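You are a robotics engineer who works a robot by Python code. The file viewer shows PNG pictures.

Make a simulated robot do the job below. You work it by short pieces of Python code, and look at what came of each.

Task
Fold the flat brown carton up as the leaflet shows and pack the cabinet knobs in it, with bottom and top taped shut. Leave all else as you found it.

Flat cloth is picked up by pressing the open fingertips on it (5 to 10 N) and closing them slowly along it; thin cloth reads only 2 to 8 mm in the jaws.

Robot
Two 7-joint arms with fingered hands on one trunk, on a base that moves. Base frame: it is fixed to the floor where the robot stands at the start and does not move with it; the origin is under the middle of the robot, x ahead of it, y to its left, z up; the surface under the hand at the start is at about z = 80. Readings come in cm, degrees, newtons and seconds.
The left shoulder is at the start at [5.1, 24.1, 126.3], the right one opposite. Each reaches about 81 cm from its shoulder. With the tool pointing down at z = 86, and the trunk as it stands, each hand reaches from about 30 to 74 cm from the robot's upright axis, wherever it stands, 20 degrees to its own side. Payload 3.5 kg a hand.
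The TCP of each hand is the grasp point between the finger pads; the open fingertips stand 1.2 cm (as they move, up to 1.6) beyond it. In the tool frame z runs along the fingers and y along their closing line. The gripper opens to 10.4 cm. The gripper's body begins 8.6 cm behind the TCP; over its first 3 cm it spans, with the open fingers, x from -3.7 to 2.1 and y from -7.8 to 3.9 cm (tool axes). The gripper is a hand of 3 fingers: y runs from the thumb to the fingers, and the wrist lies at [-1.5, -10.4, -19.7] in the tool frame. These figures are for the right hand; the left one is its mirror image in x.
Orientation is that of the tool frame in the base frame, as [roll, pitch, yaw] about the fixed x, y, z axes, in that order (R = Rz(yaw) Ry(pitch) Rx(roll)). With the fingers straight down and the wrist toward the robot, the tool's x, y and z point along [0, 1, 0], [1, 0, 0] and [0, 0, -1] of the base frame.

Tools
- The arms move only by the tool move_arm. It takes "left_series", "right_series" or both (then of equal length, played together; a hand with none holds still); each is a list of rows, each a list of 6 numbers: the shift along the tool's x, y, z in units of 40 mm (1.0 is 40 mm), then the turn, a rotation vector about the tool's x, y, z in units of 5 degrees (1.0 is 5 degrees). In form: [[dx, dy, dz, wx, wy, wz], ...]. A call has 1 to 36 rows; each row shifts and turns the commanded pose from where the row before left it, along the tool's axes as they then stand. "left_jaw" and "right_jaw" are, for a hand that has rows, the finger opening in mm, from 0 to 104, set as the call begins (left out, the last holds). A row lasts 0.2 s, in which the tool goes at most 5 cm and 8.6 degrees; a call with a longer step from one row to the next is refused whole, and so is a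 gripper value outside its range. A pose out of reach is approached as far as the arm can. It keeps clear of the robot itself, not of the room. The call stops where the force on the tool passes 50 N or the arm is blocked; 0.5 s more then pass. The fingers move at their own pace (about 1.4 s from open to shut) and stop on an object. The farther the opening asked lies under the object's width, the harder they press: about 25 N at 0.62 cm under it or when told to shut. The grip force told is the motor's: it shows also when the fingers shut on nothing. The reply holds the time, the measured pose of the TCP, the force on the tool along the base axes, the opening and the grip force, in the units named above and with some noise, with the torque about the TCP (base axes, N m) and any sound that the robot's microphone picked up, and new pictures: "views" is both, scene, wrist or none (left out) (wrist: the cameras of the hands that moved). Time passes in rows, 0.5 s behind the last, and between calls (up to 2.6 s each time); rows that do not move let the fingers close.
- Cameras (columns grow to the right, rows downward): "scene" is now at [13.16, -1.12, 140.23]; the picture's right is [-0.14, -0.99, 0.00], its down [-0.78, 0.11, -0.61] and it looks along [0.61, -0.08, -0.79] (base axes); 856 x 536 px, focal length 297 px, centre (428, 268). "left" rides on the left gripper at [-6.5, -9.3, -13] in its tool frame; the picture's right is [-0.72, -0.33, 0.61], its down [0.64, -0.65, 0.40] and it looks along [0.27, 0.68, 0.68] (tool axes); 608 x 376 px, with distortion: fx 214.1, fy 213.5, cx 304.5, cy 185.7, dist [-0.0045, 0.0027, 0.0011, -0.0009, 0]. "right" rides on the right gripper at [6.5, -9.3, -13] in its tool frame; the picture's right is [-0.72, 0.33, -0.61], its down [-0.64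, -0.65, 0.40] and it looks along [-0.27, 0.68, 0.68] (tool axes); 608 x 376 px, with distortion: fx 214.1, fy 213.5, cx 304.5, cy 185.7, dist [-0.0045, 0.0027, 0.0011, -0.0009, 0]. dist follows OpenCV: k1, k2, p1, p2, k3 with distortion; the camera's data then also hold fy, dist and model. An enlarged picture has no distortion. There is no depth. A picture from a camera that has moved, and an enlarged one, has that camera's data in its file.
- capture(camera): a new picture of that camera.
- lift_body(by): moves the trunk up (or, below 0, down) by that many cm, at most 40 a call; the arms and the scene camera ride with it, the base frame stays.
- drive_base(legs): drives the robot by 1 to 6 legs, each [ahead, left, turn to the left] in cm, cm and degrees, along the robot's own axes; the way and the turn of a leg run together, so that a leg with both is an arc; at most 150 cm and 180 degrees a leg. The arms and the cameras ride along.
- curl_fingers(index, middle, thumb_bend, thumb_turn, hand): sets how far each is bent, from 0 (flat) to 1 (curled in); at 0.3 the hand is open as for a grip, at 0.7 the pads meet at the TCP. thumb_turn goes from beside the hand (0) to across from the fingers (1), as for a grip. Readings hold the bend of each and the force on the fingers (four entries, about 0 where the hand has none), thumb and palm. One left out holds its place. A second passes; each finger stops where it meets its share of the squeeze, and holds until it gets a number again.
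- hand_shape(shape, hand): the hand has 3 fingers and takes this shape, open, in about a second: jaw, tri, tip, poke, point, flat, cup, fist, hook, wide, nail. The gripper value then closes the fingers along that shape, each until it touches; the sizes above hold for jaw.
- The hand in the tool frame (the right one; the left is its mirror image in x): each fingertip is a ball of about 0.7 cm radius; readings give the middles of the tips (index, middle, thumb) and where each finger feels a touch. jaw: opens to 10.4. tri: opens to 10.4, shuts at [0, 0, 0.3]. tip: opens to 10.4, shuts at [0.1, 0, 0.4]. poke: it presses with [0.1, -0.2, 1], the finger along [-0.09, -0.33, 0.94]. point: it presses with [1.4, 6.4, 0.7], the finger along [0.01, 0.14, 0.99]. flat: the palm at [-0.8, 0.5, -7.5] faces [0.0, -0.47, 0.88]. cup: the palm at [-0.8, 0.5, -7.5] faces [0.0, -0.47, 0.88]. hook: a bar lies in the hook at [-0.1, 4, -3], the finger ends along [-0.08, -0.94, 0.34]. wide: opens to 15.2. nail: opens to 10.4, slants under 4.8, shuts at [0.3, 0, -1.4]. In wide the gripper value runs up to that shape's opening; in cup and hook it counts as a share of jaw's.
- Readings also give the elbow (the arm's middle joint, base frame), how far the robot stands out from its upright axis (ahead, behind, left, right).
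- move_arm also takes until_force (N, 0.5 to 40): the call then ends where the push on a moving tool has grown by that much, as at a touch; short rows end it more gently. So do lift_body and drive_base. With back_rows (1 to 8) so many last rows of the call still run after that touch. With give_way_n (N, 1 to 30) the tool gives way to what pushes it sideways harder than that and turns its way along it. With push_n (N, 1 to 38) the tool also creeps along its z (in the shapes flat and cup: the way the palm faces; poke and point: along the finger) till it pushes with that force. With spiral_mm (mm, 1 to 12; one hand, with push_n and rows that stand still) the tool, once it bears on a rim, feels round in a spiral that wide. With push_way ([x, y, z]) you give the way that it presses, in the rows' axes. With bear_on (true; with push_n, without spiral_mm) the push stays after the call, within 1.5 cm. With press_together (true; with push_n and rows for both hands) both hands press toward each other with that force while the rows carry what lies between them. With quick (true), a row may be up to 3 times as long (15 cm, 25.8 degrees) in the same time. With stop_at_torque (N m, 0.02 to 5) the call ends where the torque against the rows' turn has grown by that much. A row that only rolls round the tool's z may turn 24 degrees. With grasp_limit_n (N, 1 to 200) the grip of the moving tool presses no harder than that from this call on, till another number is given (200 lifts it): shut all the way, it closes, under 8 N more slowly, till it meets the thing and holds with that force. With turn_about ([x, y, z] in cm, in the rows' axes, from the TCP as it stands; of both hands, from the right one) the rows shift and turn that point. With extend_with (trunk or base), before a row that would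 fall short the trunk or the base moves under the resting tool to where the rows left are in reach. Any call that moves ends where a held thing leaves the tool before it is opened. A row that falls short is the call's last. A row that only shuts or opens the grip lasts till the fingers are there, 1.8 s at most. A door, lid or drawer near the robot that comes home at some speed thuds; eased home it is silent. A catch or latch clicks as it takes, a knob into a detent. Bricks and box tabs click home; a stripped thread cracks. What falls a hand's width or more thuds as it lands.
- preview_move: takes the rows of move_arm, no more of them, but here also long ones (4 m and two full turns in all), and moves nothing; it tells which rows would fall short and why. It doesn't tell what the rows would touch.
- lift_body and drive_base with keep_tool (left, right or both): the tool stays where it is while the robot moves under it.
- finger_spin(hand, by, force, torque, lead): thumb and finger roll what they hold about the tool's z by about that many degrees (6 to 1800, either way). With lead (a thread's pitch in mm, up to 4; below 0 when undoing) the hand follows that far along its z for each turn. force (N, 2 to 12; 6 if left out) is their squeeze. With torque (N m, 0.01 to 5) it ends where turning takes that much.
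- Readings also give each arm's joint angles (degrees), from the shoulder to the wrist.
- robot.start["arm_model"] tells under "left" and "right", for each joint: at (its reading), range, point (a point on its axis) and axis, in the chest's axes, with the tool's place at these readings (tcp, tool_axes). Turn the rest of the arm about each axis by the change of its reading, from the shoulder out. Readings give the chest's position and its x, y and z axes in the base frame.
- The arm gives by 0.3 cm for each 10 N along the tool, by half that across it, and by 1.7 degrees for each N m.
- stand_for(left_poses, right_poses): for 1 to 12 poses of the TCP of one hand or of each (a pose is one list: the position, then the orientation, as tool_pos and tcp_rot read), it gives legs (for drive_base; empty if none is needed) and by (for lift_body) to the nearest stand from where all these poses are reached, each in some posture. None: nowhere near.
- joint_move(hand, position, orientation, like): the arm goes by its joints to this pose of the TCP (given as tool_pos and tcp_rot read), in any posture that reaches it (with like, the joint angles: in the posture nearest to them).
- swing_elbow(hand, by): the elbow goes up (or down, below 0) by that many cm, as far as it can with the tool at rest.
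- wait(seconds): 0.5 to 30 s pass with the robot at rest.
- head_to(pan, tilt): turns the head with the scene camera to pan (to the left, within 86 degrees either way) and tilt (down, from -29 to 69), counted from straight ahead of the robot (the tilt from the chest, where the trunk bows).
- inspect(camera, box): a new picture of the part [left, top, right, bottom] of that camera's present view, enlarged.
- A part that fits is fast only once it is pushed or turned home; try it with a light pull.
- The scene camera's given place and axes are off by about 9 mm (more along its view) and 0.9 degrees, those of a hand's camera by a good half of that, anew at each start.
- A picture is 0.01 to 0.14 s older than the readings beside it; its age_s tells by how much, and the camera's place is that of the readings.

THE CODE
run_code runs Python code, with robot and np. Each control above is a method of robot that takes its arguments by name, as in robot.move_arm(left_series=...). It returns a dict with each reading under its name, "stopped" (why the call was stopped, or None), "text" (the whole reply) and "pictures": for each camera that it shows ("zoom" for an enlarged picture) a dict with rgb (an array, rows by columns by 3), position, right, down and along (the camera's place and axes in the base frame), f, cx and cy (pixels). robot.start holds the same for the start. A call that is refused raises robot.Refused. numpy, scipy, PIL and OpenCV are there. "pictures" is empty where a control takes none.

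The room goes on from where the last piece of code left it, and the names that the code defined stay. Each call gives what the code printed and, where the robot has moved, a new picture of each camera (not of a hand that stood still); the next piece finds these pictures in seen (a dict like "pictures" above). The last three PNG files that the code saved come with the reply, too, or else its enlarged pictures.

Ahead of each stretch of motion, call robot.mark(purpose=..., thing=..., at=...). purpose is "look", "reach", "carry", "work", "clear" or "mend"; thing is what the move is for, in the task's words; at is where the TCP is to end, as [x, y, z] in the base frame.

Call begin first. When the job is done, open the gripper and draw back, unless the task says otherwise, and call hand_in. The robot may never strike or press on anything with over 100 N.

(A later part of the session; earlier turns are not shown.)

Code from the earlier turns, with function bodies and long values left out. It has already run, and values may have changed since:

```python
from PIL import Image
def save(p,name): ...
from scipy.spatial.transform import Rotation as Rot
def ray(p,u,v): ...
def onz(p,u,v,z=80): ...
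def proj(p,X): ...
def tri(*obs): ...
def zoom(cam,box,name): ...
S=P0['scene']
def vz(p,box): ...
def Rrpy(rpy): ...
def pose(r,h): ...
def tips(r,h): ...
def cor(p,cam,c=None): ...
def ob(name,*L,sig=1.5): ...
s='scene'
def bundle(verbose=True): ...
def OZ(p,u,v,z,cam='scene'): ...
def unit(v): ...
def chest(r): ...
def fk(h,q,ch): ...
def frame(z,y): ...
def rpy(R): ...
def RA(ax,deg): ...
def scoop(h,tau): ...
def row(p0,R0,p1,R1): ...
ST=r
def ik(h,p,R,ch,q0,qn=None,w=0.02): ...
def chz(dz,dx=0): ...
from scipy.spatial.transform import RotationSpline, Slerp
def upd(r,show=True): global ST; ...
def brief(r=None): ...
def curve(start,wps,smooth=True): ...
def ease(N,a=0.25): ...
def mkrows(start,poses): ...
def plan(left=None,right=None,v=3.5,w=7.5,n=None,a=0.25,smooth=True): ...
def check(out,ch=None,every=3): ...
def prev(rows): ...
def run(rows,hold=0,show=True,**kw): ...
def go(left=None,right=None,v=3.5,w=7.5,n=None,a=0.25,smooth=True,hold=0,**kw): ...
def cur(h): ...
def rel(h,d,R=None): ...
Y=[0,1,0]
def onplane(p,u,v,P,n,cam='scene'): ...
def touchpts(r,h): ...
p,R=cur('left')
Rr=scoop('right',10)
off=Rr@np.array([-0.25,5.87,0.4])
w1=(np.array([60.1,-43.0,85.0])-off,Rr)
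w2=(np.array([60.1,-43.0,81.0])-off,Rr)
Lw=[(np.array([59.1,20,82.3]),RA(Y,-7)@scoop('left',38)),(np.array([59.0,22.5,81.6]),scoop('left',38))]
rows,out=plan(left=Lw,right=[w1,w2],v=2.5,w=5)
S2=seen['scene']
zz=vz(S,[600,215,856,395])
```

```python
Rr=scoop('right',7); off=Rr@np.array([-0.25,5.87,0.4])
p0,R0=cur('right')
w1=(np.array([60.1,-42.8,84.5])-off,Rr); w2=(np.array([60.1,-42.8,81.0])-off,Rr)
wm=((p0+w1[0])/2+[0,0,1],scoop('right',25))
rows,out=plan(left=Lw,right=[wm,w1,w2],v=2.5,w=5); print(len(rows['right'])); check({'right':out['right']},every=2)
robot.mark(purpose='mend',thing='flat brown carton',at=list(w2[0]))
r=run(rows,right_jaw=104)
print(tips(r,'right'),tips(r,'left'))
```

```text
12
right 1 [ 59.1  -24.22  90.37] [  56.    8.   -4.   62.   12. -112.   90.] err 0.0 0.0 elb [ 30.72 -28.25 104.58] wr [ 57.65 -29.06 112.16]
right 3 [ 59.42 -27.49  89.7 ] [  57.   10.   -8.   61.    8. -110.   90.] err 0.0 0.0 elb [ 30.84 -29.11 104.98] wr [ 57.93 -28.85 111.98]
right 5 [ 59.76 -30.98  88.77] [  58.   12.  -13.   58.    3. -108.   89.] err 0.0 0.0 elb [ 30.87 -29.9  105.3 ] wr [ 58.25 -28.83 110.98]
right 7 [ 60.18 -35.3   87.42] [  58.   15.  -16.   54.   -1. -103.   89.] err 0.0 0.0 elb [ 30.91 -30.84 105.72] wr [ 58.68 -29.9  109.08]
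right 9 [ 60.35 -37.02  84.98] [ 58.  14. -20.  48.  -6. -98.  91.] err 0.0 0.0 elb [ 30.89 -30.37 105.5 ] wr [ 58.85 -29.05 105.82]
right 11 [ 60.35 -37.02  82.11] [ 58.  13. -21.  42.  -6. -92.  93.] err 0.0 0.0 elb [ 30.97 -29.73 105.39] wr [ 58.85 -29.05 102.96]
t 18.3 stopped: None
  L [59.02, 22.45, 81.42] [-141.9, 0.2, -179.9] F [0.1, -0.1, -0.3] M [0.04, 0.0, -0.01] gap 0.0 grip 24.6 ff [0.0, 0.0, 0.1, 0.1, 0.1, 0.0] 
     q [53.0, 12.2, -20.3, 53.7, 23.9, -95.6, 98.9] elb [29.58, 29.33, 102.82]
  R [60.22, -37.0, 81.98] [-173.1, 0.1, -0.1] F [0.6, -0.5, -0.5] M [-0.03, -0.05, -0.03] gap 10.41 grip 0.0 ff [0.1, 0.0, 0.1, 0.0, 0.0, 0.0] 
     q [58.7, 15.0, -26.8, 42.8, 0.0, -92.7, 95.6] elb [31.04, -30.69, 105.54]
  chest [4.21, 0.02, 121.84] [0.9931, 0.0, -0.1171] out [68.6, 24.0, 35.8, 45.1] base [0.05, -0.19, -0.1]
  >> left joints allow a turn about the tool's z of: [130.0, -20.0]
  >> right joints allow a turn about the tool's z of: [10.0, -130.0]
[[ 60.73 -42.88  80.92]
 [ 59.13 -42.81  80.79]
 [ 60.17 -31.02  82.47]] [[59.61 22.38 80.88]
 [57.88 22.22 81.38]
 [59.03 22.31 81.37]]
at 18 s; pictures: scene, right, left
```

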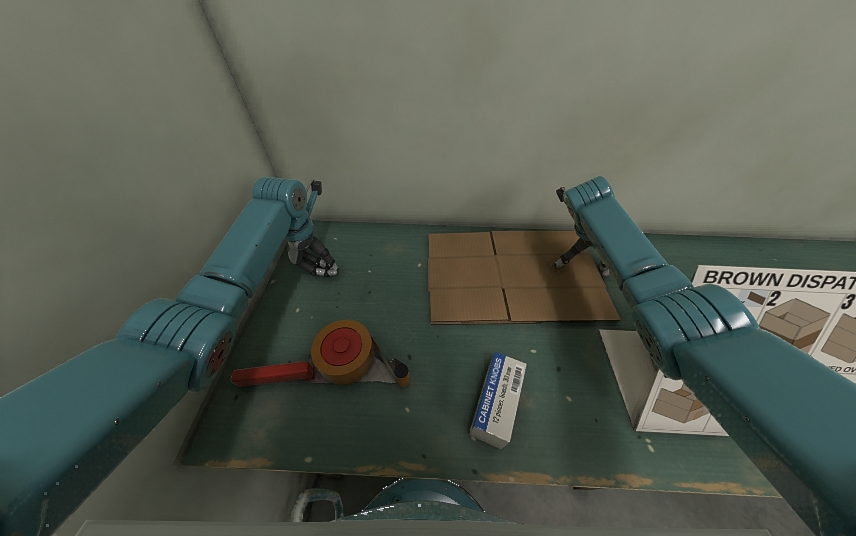

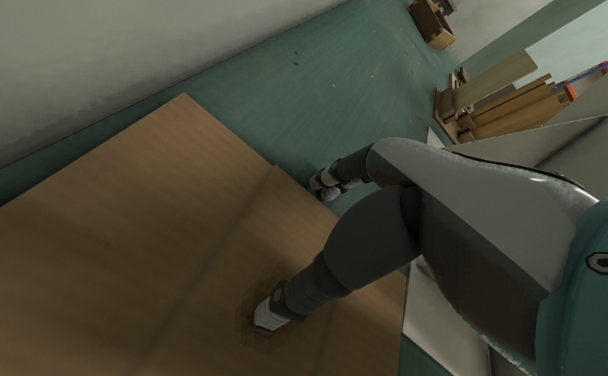

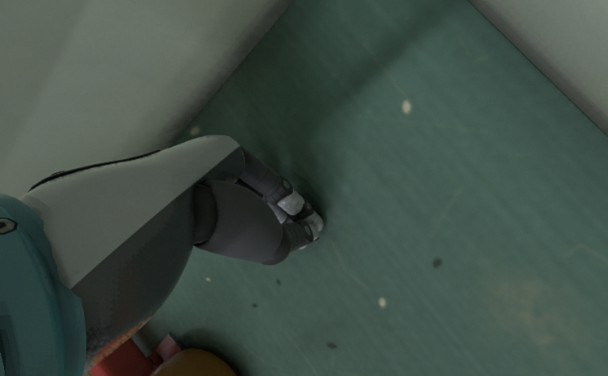

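```python
S3=seen['scene']; print('leaflet now',OZ(S3,637,430,80),OZ(S3,599,330,80))
print(ST['left_fingertips'])
p0,R0=cur('right'); tp=np.array([-0.25,5.87,0.4]); t0=p0+R0@tp; print(t0)
def f(sv):
    R=scoop('right',7+31*sv**1.5); t=t0+(np.array([60.0,-21.0,80.88])-t0)*sv
    return t-R@tp,R
rows,out=plan(right=f,v=2.2,w=5); print(len(rows['right']))
robot.mark(purpose='carry',thing='flat brown carton',at=list(f(1)[0]))
r=run(rows)
touchpts(r,'right'); print(tips(r,'right'))
```

```text
leaflet now [ 25.61 -36.42  80.  ] [ 44.6  -36.52  80.  ]
[[-0.59, 0.28, 0.47], [1.14, -0.16, 0.17], [-0.01, -0.08, 0.13]]
[ 59.96 -42.78  80.88]
12
t 21.2 stopped: None
  L [59.02, 22.45, 81.41] [-142.0, 0.4, -179.7] F [0.1, -0.2, 0.2] M [0.01, 0.0, -0.03] gap 0.0 grip 24.9 ff [0.0, 0.0, 0.0, 0.0, 0.1, 0.0] 
     q [52.9, 12.2, -20.3, 53.8, 23.9, -95.6, 98.9] elb [29.58, 29.33, 102.82]
  R [60.44, -16.47, 84.83] [-141.8, -0.3, 0.0] F [-0.2, 0.0, 0.0] M [-0.01, -0.01, -0.07] gap 10.35 grip 0.1 ff [0.0, 0.4, 0.0, 0.1, 0.0, 0.1] 
     q [57.2, 2.0, -13.4, 51.0, 12.8, -99.9, 99.3] elb [31.3, -24.44, 104.31]
  chest [4.22, 0.01, 121.84] [0.9931, 0.0, -0.1171] out [68.7, 24.0, 35.8, 30.1] base [0.05, -0.19, -0.1]
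  >> right_touch: [-, [-1.1, 5.31, 0.75], -]
  >> right joints allow a turn about the tool's z of: [20.0, -140.0]
right touch [None, [-1.1, 5.31, 0.75], None]
   world [ 59.36 -20.18  80.95]
[[ 60.98 -20.94  80.87]
 [ 59.38 -20.81  80.78]
 [ 60.36 -11.61  88.36]]
at 21 s; pictures: scene, right
```

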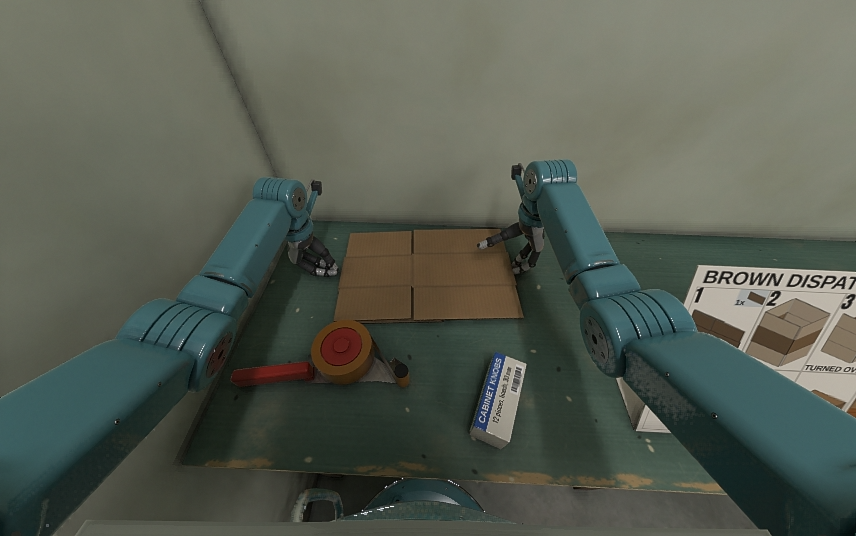

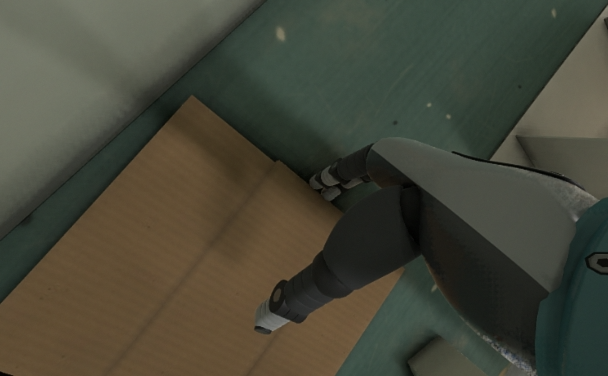

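```python
S4=seen['scene']; z4=zoom('scene',[290,200,550,335],'a.png')
zr4=zoom('right',[250,130,400,230],'b.png'); zl4=zoom('left',[240,160,608,376],'c.png')
```

```text
at 21 s; pictures: a.png, b.png, c.png
```

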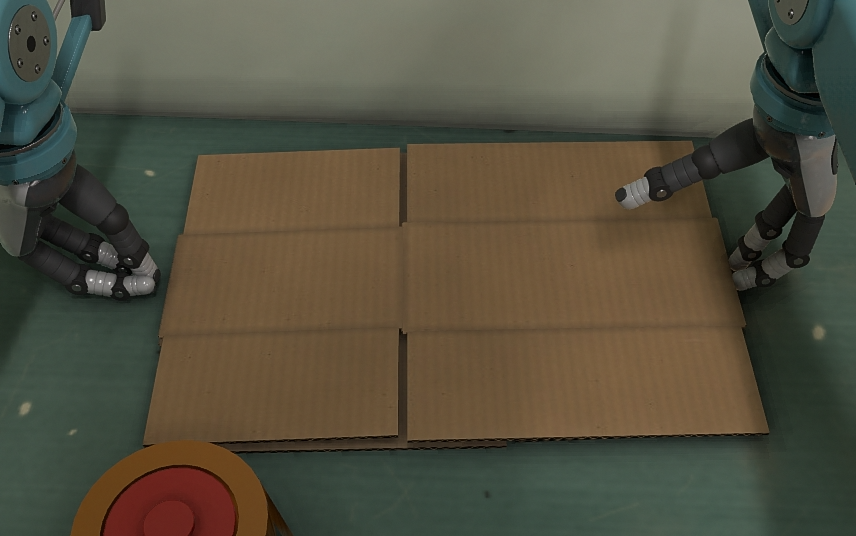

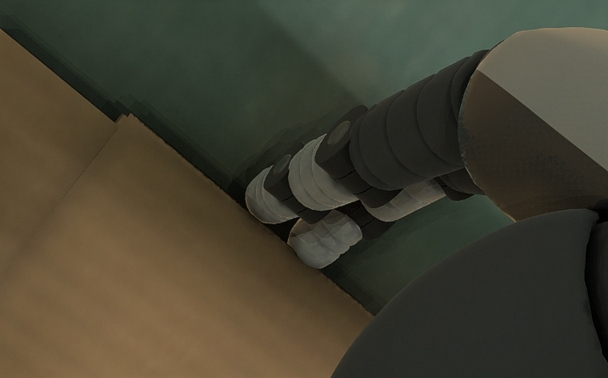

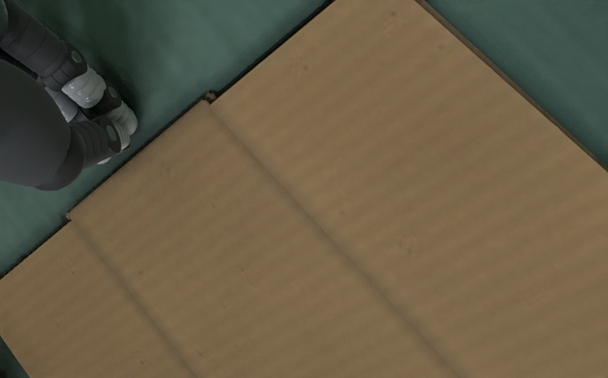

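```python
for n,(u,v,z) in dict(Lnear=(160,336,80.7),Lfar=(178,235,80.7),Rnear=(745,326,81.2),Rfar=(718,218,81.2),RB=(769,433,81.2),fR=(692,140,81.2),fL=(198,155,80.7)).items(): print(n,OZ(z4,u,v,z))
print(tri((cor(z4,s),160,336),(cor(zl4,'left'),66,215)),tri((cor(z4,s),178,235),(cor(zl4,'left'),204,98)),tri((cor(z4,s),718,218),(cor(zr4,'right'),131,114)))
print(OZ(zl4,66,215,80.7,'left'),OZ(zl4,204,98,80.7,'left'),OZ(zr4,131,114,81.2,'right'),OZ(zr4,372,316,81.2,'right'))
for h in ('left','right'):
    for t in tips(ST,h): print(h,t,proj(cor(z4,s),t), proj(cor(zl4,'left'),t) if h=='left' else proj(cor(zr4,'right'),t))
```

```text
Lnear [53.75 20.53 80.7 ]
Lfar [63.1  21.06 80.7 ]
Rnear [ 55.14 -20.47  81.2 ]
Rfar [ 65.37 -20.18  81.2 ]
RB [ 46.59 -20.54  81.2 ]
fR [ 74.03 -19.4   81.2 ]
fL [71.75 21.08 80.7 ]
(array([53.63, 20.53, 80.86]), [0.05, 0.05]) (array([63.07, 21.02, 80.75]), [0.02, 0.02]) (array([ 65.35, -20.26,  81.22]), [0.08, 0.08])
[53.49 20.55 80.7 ] [63.07 21.   80.7 ] [ 65.33 -20.33  81.2 ] [ 56.91 -20.67  81.2 ]
left [59.61 22.38 80.87] [150.43 268.87] [128.04 120.01]
left [57.88 22.21 81.37] [146.21 283.23] [101.64 146.67]
left [59.03 22.31 81.36] [148.3  270.89] [117.78 131.17]
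right [ 60.98 -20.94  80.87] [736.45 264.95] [268.38 210.1 ]
right [ 59.38 -20.81  80.78] [738.14 282.49] [306.36 252.1 ]
right [ 60.36 -11.61  88.36] [627.06 199.76] [ 79.33 713.36]
at 21 s; pictures: none, as the robot has not moved
```

```python
Z=[0,0,1]; X=[1,0,0]
def ss(x,a=0,b=1): x=np.clip((x-a)/(b-a),0,1); return x*x*(3-2*x)
YW=RA(Z,2.6)
pl,Rl=cur('left'); pr,Rr=cur('right')
def slerp(R0,R1,t): return Slerp([0,1],Rot.from_matrix([R0,R1]))(float(np.clip(t,0,1))).as_matrix()
def fl(t): return pl+(np.array([58.33,21.35,81.68])-pl)*ss(t)+np.array([0,0,.3])*np.sin(np.pi*t),slerp(Rl,YW@scoop('left',38),ss(t))
def fr(t):
    y=pr[1]+(-21.7-pr[1])*ss(t,-0.1,0.55)+0.6*ss(t,0.7,1); z=pr[2]+(81.72-pr[2])*ss(t,0.25,1)
    return np.array([pr[0]+(60.28-pr[0])*t,y,z]),slerp(Rr,YW@scoop('right',38),ss(t))
rows,out=plan(fl,fr,n=10,a=0)
robot.mark(purpose='reach',thing='flat brown carton',at=list(fr(1)[0]))
r=run(rows,left_jaw=4,right_jaw=4)
print(r['left_fingertips'],r['right_fingertips']); print(tips(r,'left'),tips(r,'right'))
z5=zoom('scene',[290,200,550,335],'a.png')
```

```text
t 23.9 stopped: None
  L [58.17, 21.38, 81.61] [-142.2, 0.1, -177.4] F [0.0, 0.3, 0.9] M [0.03, 0.04, 0.0] gap 0.51 grip 0.0 ff [0.0, 1.1, 0.1, 0.0, 0.0, 0.0] 
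     q [51.6, 13.3, -23.8, 58.3, 26.8, -97.3, 105.0] elb [29.05, 29.89, 102.67]
  R [60.26, -21.47, 82.19] [-142.7, -0.1, 2.8] F [1.4, -3.4, 5.7] M [-0.22, 0.07, 0.02] gap 2.68 grip 0.1 ff [0.1, 6.1, 0.0, 0.1, 0.0, 0.0] 
     q [56.7, 6.2, -12.4, 45.9, 13.8, -94.6, 91.7] elb [31.0, -26.67, 104.7]
  chest [4.14, -0.07, 121.97] [0.9933, 0.0001, -0.116] out [68.5, 24.0, 36.5, 32.3] base [0.05, -0.19, -0.1]
  >> left_touch: [-, [1.21, 2.73, 0.09], -]
  >> right_touch: [-, [-1.07, 3.46, 0.02], -]
  >> left joints allow a turn about the tool's z of: [140.0, -20.0]
  >> right joints allow a turn about the tool's z of: [10.0, -130.0]
[[-0.55, 0.93, 0.46], [1.12, 0.81, 0.37], [0.01, -1.03, 0.29]] [[0.62, 1.86, 0.45], [-1.12, 1.62, 0.24], [0.03, -2.32, 0.31]]
[[58.7  21.86 80.68]
 [57.03 21.74 80.82]
 [58.2  20.39 82.01]] [[ 60.94 -22.65  80.71]
 [ 59.2  -22.67  81.02]
 [ 60.19 -19.44  83.35]]
at 25 s; pictures: scene, right, left, a.png
```

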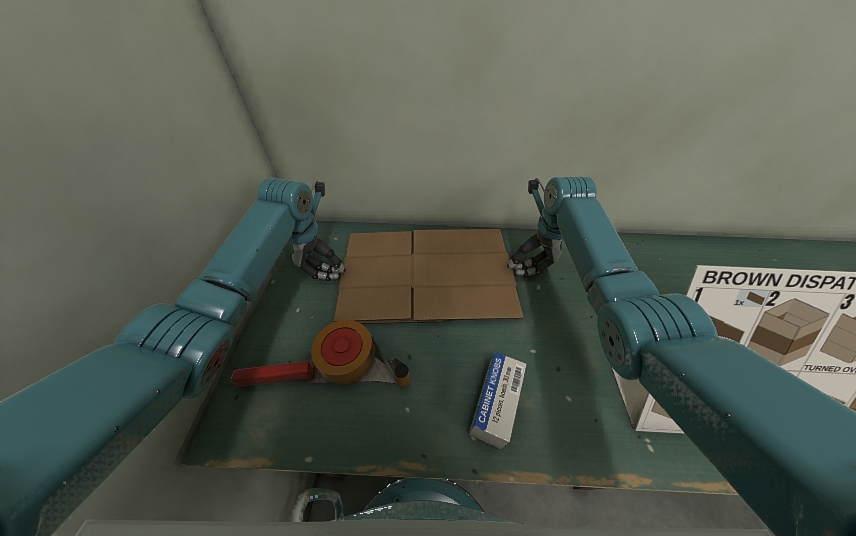

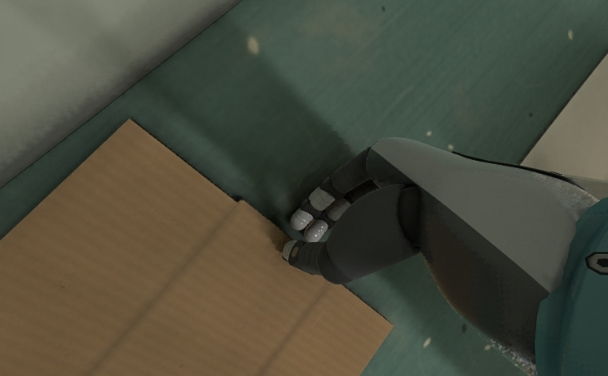

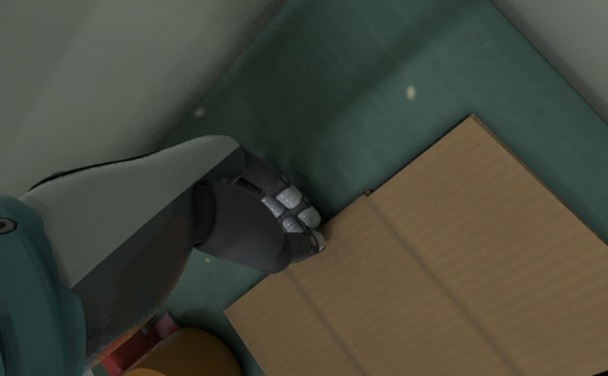

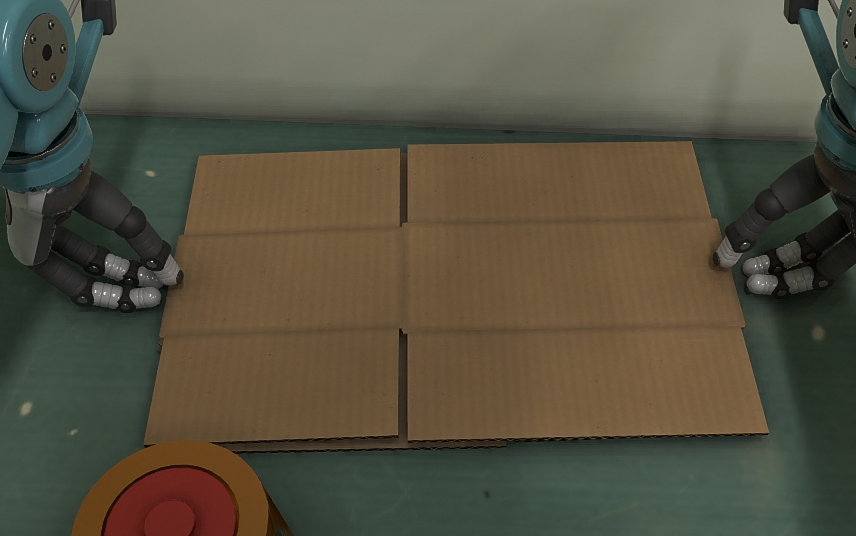

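```python
CMD={'left':fl(1),'right':fr(1)}
def sync(*hs):
    for h in hs or ('left','right'): CMD[h]=pose(ST,h)
def plan(left=None,right=None,v=3.5,w=7.5,n=None,a=0.25,smooth=True):
    F={}
    for h,x in (('left',left),('right',right)):
        if x is None: continue
        F[h]=x if callable(x) else curve(CMD[h],x,smooth)
    for N in ([n] if n else range(1,109)):
        sv=ease(N,a); out={h:[f(t) for t in sv] for h,f in F.items()}
        rows={h:mkrows(CMD[h],out[h]) for h in F}
        A=np.concatenate([np.array(x) for x in rows.values()])
        if np.linalg.norm(A[:,:3],axis=1).max()*4<=v+1e-6 and np.linalg.norm(A[:,3:],axis=1).max()*5<=w+1e-6: break
    return rows,out
def run(rows,hold=0,show=True,**kw):
    rows={h:x+[[0]*6]*hold for h,x in rows.items()}
    N=len(next(iter(rows.values()))); i=0
    while i<N:
        r=robot.move_arm(**{h+'_series':x[i:i+36] for h,x in rows.items()},**kw)
        upd(r,False)
        for h,x in rows.items():
            p,R=CMD[h]
            for a in x[i:i+36]: p=p+R@np.array(a[:3])*4; R=R@Rot.from_rotvec(np.radians(np.array(a[3:])*5)).as_matrix()
            CMD[h]=(p,R)
            if r['stopped'] or 'push_n' in kw or 'give_way_n' in kw: sync(h)
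        i+=36
        if r['stopped']: break
    if show: brief(r)
    return r
def go(left=None,right=None,v=3.5,w=7.5,n=None,a=0.25,smooth=True,hold=0,**kw):
    rows,out=plan(left,right,v,w,n,a,smooth); return run(rows,hold,**kw)
def rel(h,d,R=None):
    p,R0=CMD[h]; return (p+np.array(d,float),R0 if R is None else R@R0)
robot.mark(purpose='mend',thing='flat brown carton',at=[60.28,-21.0,81.85])
r=go(left=[rel('left',[0.15,0,0.12])],right=[rel('right',[0,-.2,.9]),rel('right',[0,-.1,.6]),rel('right',[0,0.1,.15])],n=5,a=0,hold=1,left_jaw=4,right_jaw=4)
print(r['left_fingertips'],r['right_fingertips']); print(tips(r,'left'),tips(r,'right')); print(CMD['left'][0],CMD['right'][0])
```

```text
t 25.9 stopped: None
  L [58.41, 21.41, 81.88] [-142.2, 0.0, -177.4] F [0.4, 0.1, 2.3] M [0.03, 0.03, 0.0] gap 0.51 grip 0.1 ff [0.0, 1.6, 0.0, 0.0, 0.0, 0.1] 
     q [52.1, 13.1, -23.8, 57.4, 26.7, -97.1, 104.7] elb [29.23, 29.84, 102.88]
  R [60.24, -21.35, 81.98] [-142.0, -0.1, 2.7] F [-0.5, -0.7, 0.3] M [-0.01, -0.02, -0.01] gap 0.47 grip 0.0 ff [0.1, 0.0, 0.1, 0.0, 0.1, 0.1] 
     q [56.5, 6.1, -12.0, 45.9, 14.0, -94.6, 91.6] elb [31.0, -26.84, 104.55]
  chest [4.17, -0.08, 121.97] [0.9932, 0.0, -0.1162] out [68.4, 24.0, 36.4, 32.2] base [0.05, -0.19, -0.1]
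  >> left_touch: [-, [1.23, 2.88, 0.09], -]
  >> left joints allow a turn about the tool's z of: [140.0, -20.0]
  >> right joints allow a turn about the tool's z of: [10.0, -130.0]
[[-0.55, 0.93, 0.46], [1.13, 0.91, 0.43], [0.01, -1.03, 0.29]] [[0.57, 0.9, 0.37], [-1.12, 0.86, 0.35], [0.04, -1.01, 0.32]]
[[58.94 21.89 80.95]
 [57.26 21.81 80.98]
 [58.44 20.42 82.28]] [[ 60.83 -21.8   81.14]
 [ 59.14 -21.86  81.17]
 [ 60.23 -20.36  82.35]]
[58.48 21.35 81.8 ] [ 60.28 -21.    81.87]
at 26 s; pictures: scene, right
```

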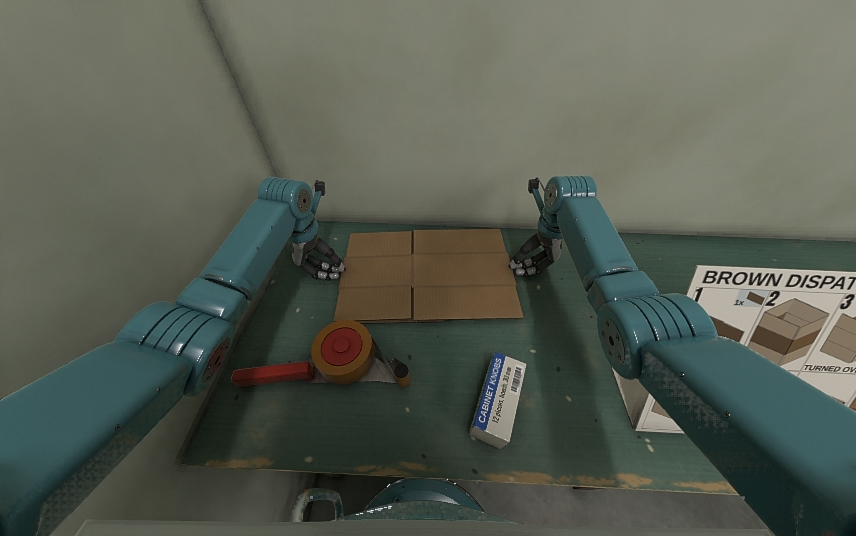

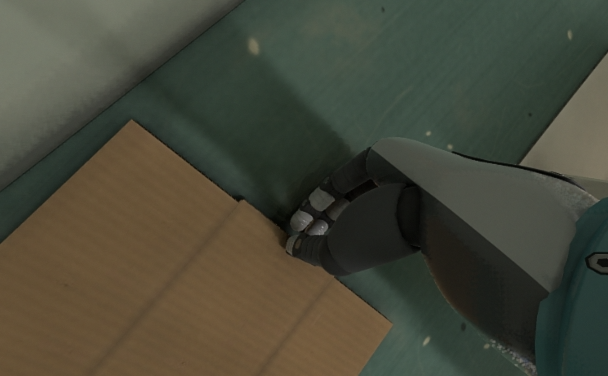

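```python
sync('right')
robot.mark(purpose='reach',thing='flat brown carton',at=[60.25,-20.5,81.85])
r=go(left=[(np.array([58.4,20.9,81.6]),YW@scoop('left',30))],right=[(np.array([60.25,-20.85,81.85]),YW@scoop('right',38))],n=4,a=0,show=False)
r=go(right=[rel('right',[-0.04,1.0,0])],v=0.1,a=0,until_force=4)
print(tips(r,'left'),tips(r,'right')); touchpts(r,'left'); touchpts(r,'right')
z5=zoom('scene',[290,200,550,335],'a.png')
```

```text
t 29.8 stopped: stopped in row 11 (right hand): the force on the tool changed by as much as was asked; the commanded pose now lies on the row's line, as far along as the tool got
  L [58.23, 21.0, 81.67] [-150.2, -0.1, -177.6] F [-0.4, 2.2, -0.4] M [0.03, 0.02, -0.02] gap 0.48 grip 0.1 ff [0.8, 1.0, 0.1, 0.0, 0.0, 0.0] 
     q [53.4, 11.1, -28.5, 57.3, 20.9, -99.4, 108.4] elb [29.56, 28.46, 102.86]
  R [60.19, -20.01, 81.96] [-142.1, 0.0, 2.9] F [0.0, -2.6, -0.5] M [-0.02, 0.0, 0.03] gap 0.39 grip 0.0 ff [0.8, 0.9, 0.0, 0.1, 0.0, 0.1] 
     q [56.5, 4.8, -12.3, 45.7, 13.5, -94.4, 92.7] elb [30.92, -26.15, 104.37]
  chest [4.19, -0.07, 121.97] [0.9932, 0.0, -0.1164] out [68.5, 24.0, 35.5, 31.6] base [0.05, -0.19, -0.1]
  >> left_touch: [[-0.64, 0.51, 0.94], [1.28, 0.6, 0.97], -]
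  >> right_touch: [[0.64, 0.46, 0.81], [-1.1, 0.51, 0.86], -]
  >> right joints allow a turn about the tool's z of: [10.0, -130.0]
  >> stopped in row 11 (right hand): the force on the tool changed by as much as was asked; the commanded pose now lies on the row's line, as far along as the tool got
[[58.75 21.6  80.81]
 [57.09 21.57 80.8 ]
 [58.26 19.96 81.93]] [[ 60.78 -20.46  81.12]
 [ 59.09 -20.53  81.16]
 [ 60.18 -19.02  82.33]]
left touch [[-0.64, 0.51, 0.94], [1.28, 0.6, 0.97], None]
   world [58.87 21.   80.6 ]
   world [56.95 20.98 80.53]
right touch [[0.64, 0.46, 0.81], [-1.1, 0.51, 0.86], None]
   world [ 60.82 -19.84  81.04]
   world [ 59.09 -19.94  80.97]
at 30 s; pictures: scene, right, left, a.png
```

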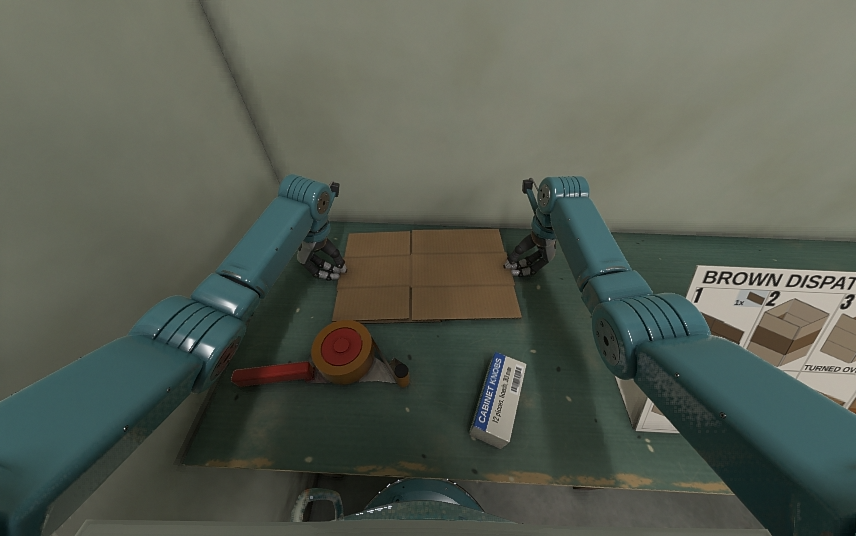

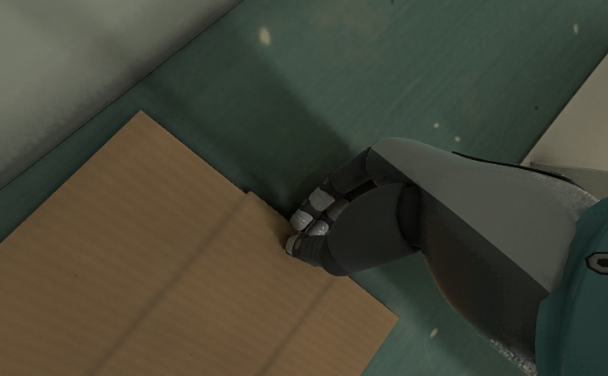

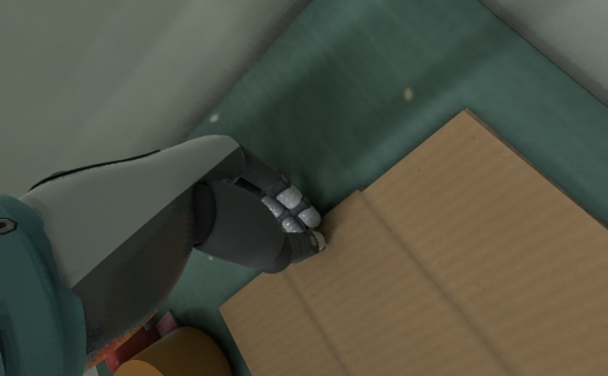

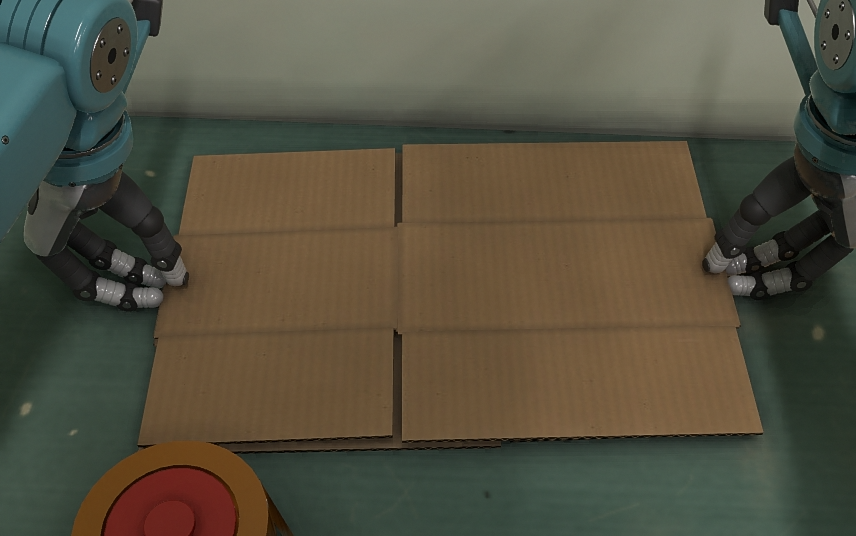

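```python
LL,WW=24.0,17.0
BALL=np.array([0,0.9,0.4])
pr,Rr=CMD['right']; b0=pr+Rr@BALL
ex=YW@np.array([0,-1.,0])   # from the left fold to the right fold
def fold(th): th=np.radians(th); return ex*(LL+WW*np.cos(th))+np.array([0,0,WW*np.sin(th)])
def fr(t):
    th=2.5+t*17.5; R=YW@scoop('right',38+17*t); d=fold(th)
    b=b0+d-fold(2.5)-unit(d)*0.35*ss(t,0,0.3)
    return b-R@BALL,R
robot.mark(purpose='work',thing='flat brown carton',at=list(fr(1)[0]))
r=go(right=fr,n=12,a=0.3,hold=2)
print(tips(r,'left'),tips(r,'right')); touchpts(r,'left'); touchpts(r,'right'); print(CMD['right'][0])
z5=zoom('scene',[290,180,550,335],'a.png')
```

```text
t 33.1 stopped: None
  L [58.4, 21.36, 81.75] [-150.7, -0.1, -177.4] F [0.3, 7.7, -0.6] M [0.11, -0.05, -0.08] gap 0.55 grip 0.1 ff [2.2, 6.5, 0.0, 0.0, 0.0, 0.0] 
     q [53.4, 11.3, -28.5, 57.0, 20.7, -99.3, 108.2] elb [29.49, 28.61, 103.36]
  R [60.25, -19.47, 87.08] [-125.5, 0.2, 2.2] F [1.5, -9.5, -0.1] M [-0.09, -0.05, 0.08] gap 0.39 grip 0.0 ff [1.5, 10.6, 0.0, 0.0, 0.0, 0.1] 
     q [58.1, 8.1, -4.8, 47.7, 26.6, -100.0, 88.8] elb [31.71, -27.99, 105.3]
  chest [4.04, 0.1, 122.14] [0.9933, 0.0, -0.1156] out [68.8, 24.0, 35.6, 34.0] base [0.05, -0.19, -0.1]
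  >> left_mean force: [-0.35, 8.34, 0.24]
  >> left_touch: [[-0.65, 0.63, 0.83], [1.42, 0.61, 1.05], -]
  >> right_mean force: [0.31, -10.04, 0.55]
  >> right_touch: [[0.46, 0.65, 0.91], [-1.3, 0.64, 1.03], -]
  >> right joints allow a turn about the tool's z of: [10.0, -120.0]
[[58.92 21.97 80.89]
 [57.26 21.93 80.88]
 [58.44 20.32 82.  ]] [[ 60.71 -19.59  86.17]
 [ 59.14 -19.73  86.18]
 [ 60.26 -18.62  87.72]]
left touch [[-0.65, 0.63, 0.83], [1.42, 0.61, 1.05], None]
   world [59.04 21.53 80.72]
   world [56.98 21.31 80.54]
right touch [[0.46, 0.65, 0.91], [-1.3, 0.64, 1.03], None]
   world [ 60.69 -19.09  86.02]
   world [ 58.93 -19.05  85.97]
[ 60.14 -18.93  87.08]
at 33 s; pictures: scene, right, left, a.png
```

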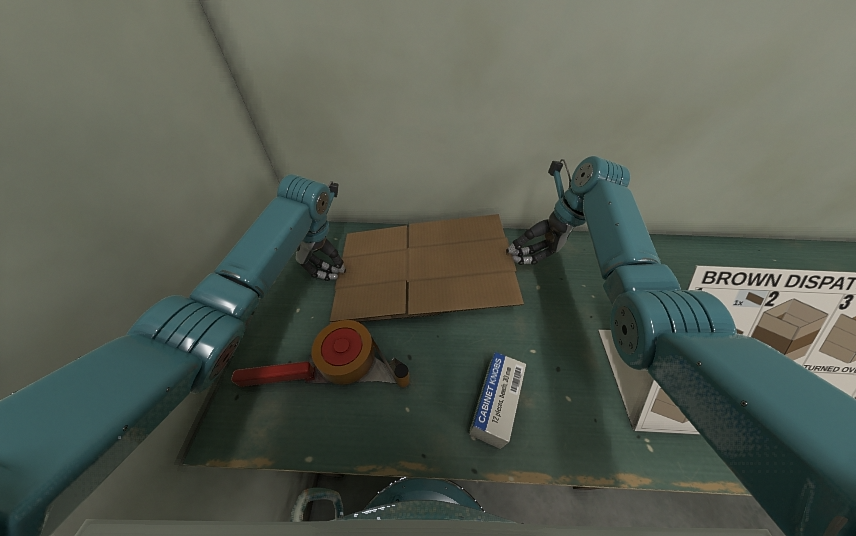

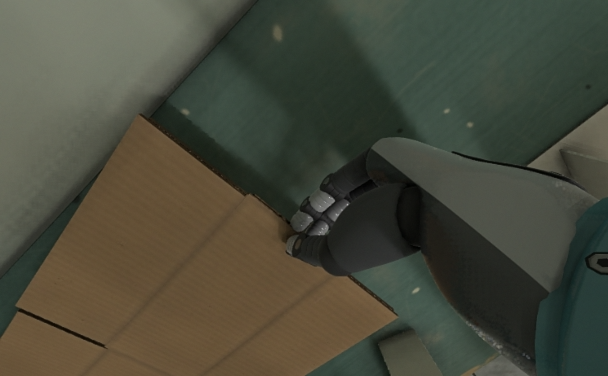

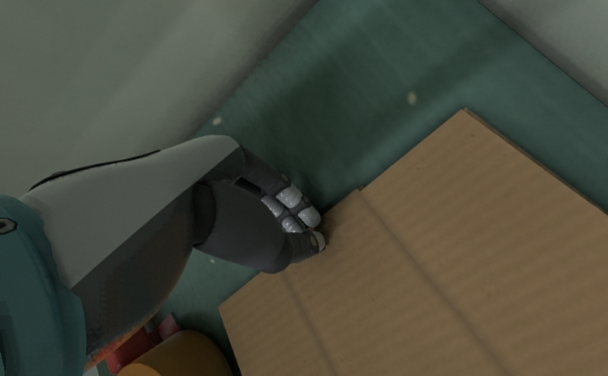

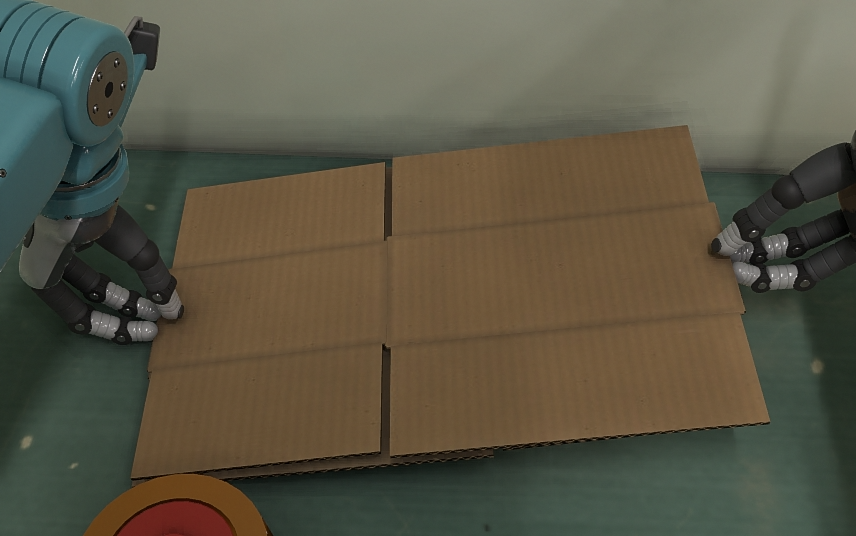

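```python
za=zoom('scene',[470,215,580,315],'a.png'); zb=zoom('right',[240,180,342,290],'b.png'); zc_=zoom('scene',[300,240,443,330],'c.png')
```

```text
at 33 s; pictures: a.png, b.png, c.png
```

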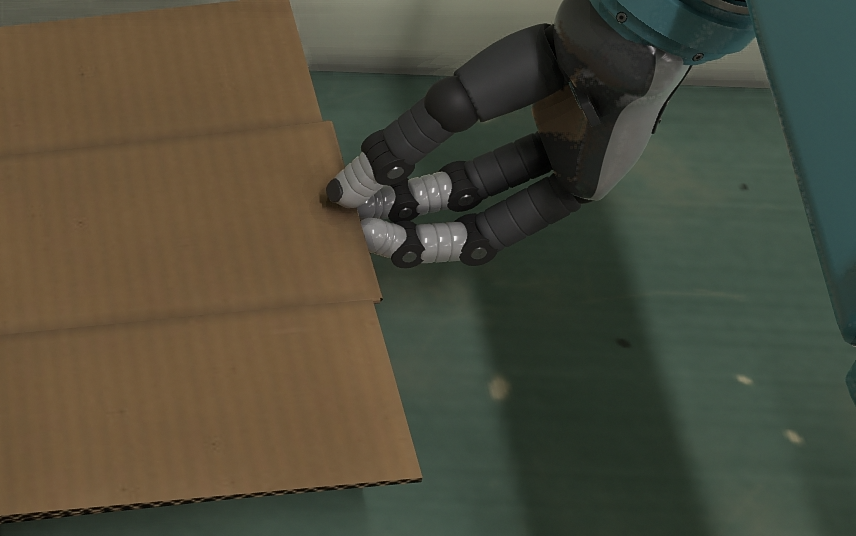

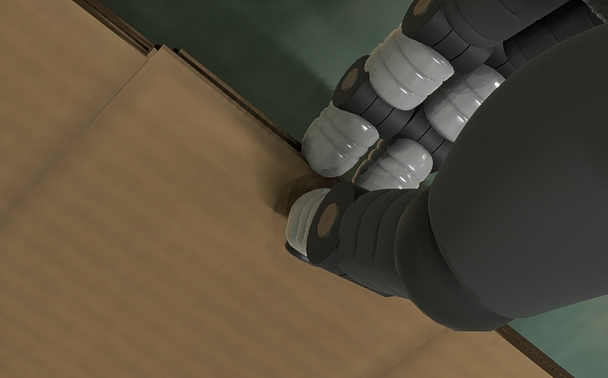

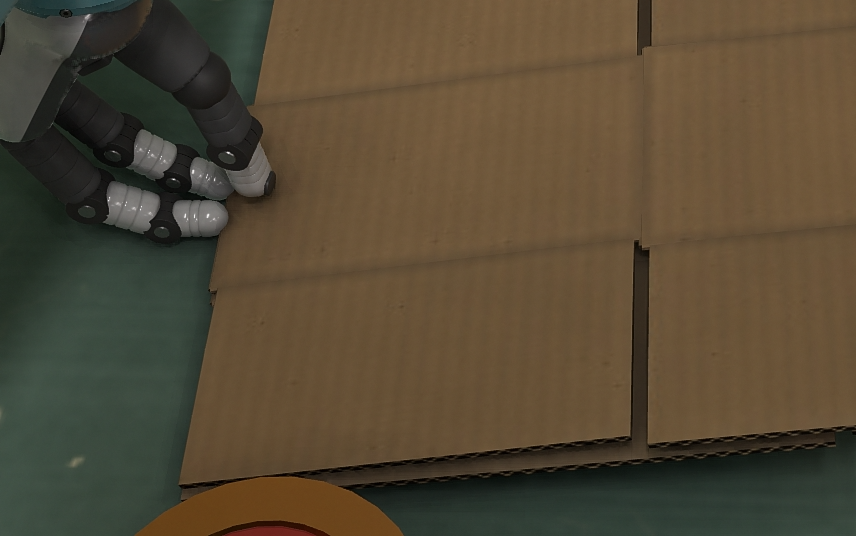

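```python
def contacts(r):
    out=[]
    for h in ('left','right'):
        p,R=pose(r,h); T=[R@np.array(x,float)+p for x in (r.get(h+'_touch') or [])[:2] if x is not None]
        out.append(np.mean(T,axis=0) if T else None)
    return out
def rep(r):
    cl,cr=contacts(r); tl,tr=tips(r,'left'),tips(r,'right')
    bl,br=tl[:2].mean(0),tr[:2].mean(0)
    print('balls',bl,br,'dist',np.linalg.norm(bl-br).round(2),'contacts',cl,cr,None if cl is None or cr is None else np.linalg.norm(cl-cr).round(2))
    print(r['left_fingertips'],r['right_fingertips'])
rep(ST)
d=unit(contacts(ST)[0]-contacts(ST)[1])
r=go(right=[rel('right',d*1.1+[0,0,0.5])],n=8,a=0,hold=3)
rep(r)
z5=zoom('scene',[290,180,550,335],'a.png')
```

```text
balls [58.09 21.95 80.89] [ 59.92 -19.66  86.18] dist 41.99 contacts [58.01 21.42 80.63] [ 59.81 -19.07  85.99] 40.89
[[-0.55, 0.93, 0.46], [1.11, 0.97, 0.45], [0.01, -1.03, 0.29]] [[0.46, 0.82, 0.41], [-1.12, 0.86, 0.35], [0.04, -1.01, 0.32]]
t 35.5 stopped: None
  L [58.29, 21.7, 81.83] [-151.2, 0.0, -177.4] F [0.9, 17.4, 1.5] M [0.25, 0.0, -0.23] gap 0.54 grip 0.0 ff [2.7, 13.7, 0.1, 0.1, 0.0, 0.1] 
     q [53.5, 11.7, -28.5, 57.4, 20.4, -99.6, 108.1] elb [29.42, 28.93, 103.12]
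  R [60.18, -18.93, 87.22] [-126.1, 0.2, 1.9] F [0.7, -18.6, 1.9] M [-0.21, 0.0, 0.18] gap 0.38 grip 0.1 ff [1.5, 19.0, 0.0, 0.1, 0.0, 0.0] 
     q [58.8, 12.2, -16.3, 49.2, 37.7, -98.2, 94.5] elb [31.35, -29.84, 105.9]
  chest [4.27, 0.05, 122.0] [0.9932, 0.0, -0.1162] out [68.8, 24.0, 35.7, 35.8] base [0.05, -0.19, -0.1]
  >> left_mean force: [0.18, 15.95, 1.48]
  >> left_touch: [[-0.6, 0.71, 0.88], [1.49, 0.93, 1.13], -]
  >> right_mean force: [0.81, -18.07, 1.96]
  >> right_touch: [[0.52, 0.56, 0.97], [-1.28, 0.61, 0.85], -]
  >> right joints allow a turn about the tool's z of: [10.0, -130.0]
balls [57.97 22.32 80.89] [ 59.95 -19.1   86.34] dist 41.82 contacts [57.83 21.91 80.55] [ 59.78 -18.55  86.21] 40.91
[[-0.55, 0.93, 0.46], [1.13, 1.09, 0.58], [0.01, -1.03, 0.29]] [[0.65, 0.75, 0.43], [-1.12, 0.86, 0.35], [0.04, -1.01, 0.32]]
at 36 s; pictures: scene, right, left, a.png
```

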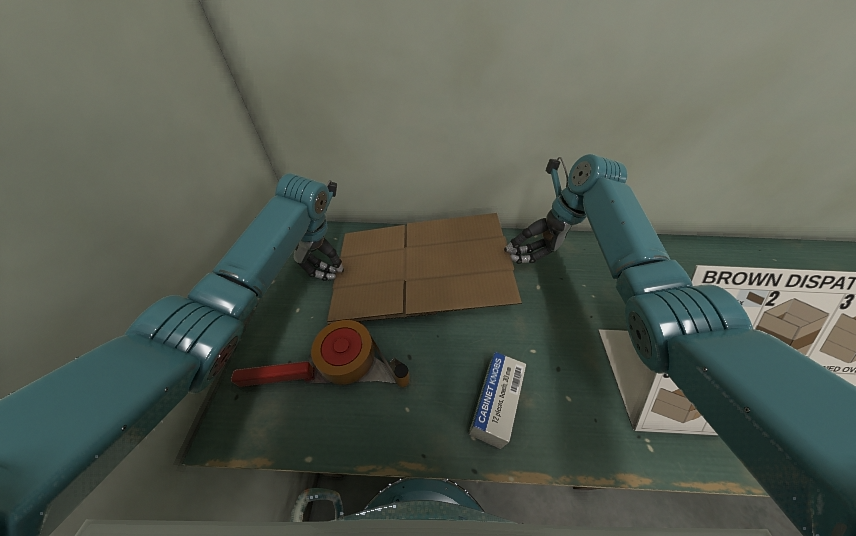

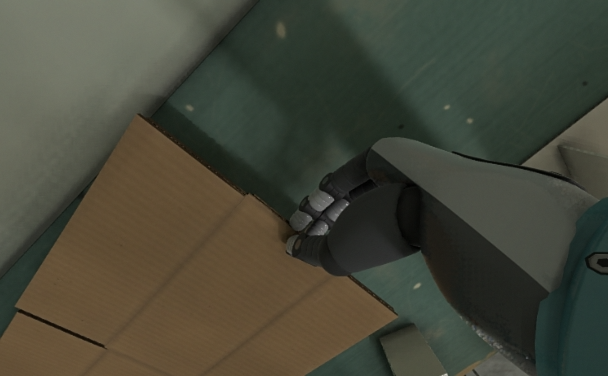

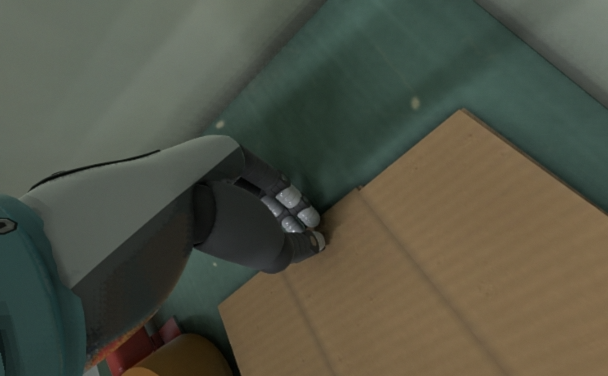

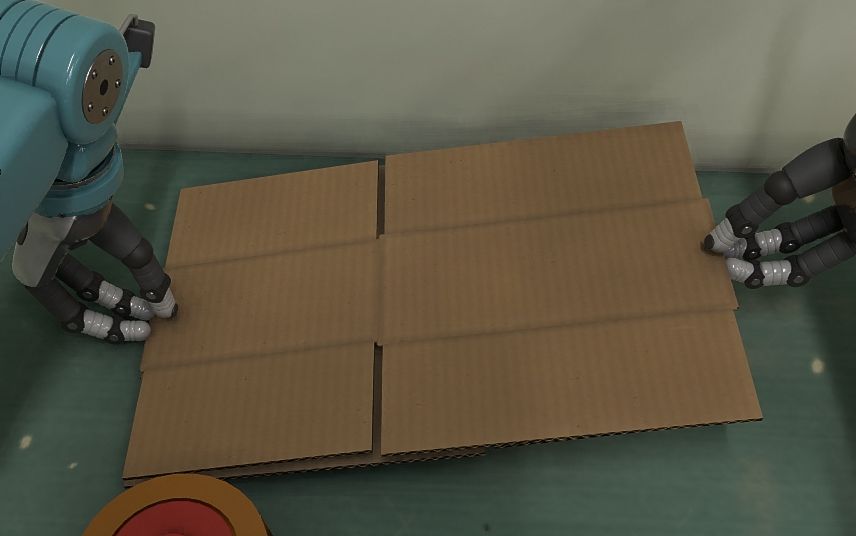

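```python
def crop(p,box,k=8): 
    im=Image.fromarray(np.asarray(p['rgb']).astype('uint8')).crop(box); return im.resize((im.width*k,im.height*k),Image.BICUBIC)
z5b=robot.inspect(camera='scene',box=[290,200,550,335])['pictures']['zoom']
a=crop(z4,(370,415,450,465),7); b=crop(z5b,(344,365+7,424,415+7),7)
W=Image.new('RGB',(a.width*2,a.height)); W.paste(a,(0,0)); W.paste(b,(a.width,0)); W.save('a.png')
g4=np.asarray(z4['rgb']).astype(float).mean(2); g5=np.asarray(z5b['rgb']).astype(float).mean(2)
print(g4[432:458,412:424].mean(1).round()); print(g5[392:422,386:398].mean(1).round())
zd=zoom('scene',[385,290,470,335],'b.png')
```

```text
[81. 81. 81. 81. 82. 83. 85. 93. 26. 19. 38. 44. 44. 45. 48. 35. 17. 22. 52. 53. 50. 51. 51. 51. 53. 54.]
[81. 82. 82. 81. 82. 81. 81. 82. 81. 81. 82. 82. 82. 82. 82. 82. 83. 83. 82. 82. 82. 82. 82. 82. 82. 83. 85. 89. 48. 18.]
at 36 s; pictures: a.png, b.png
```

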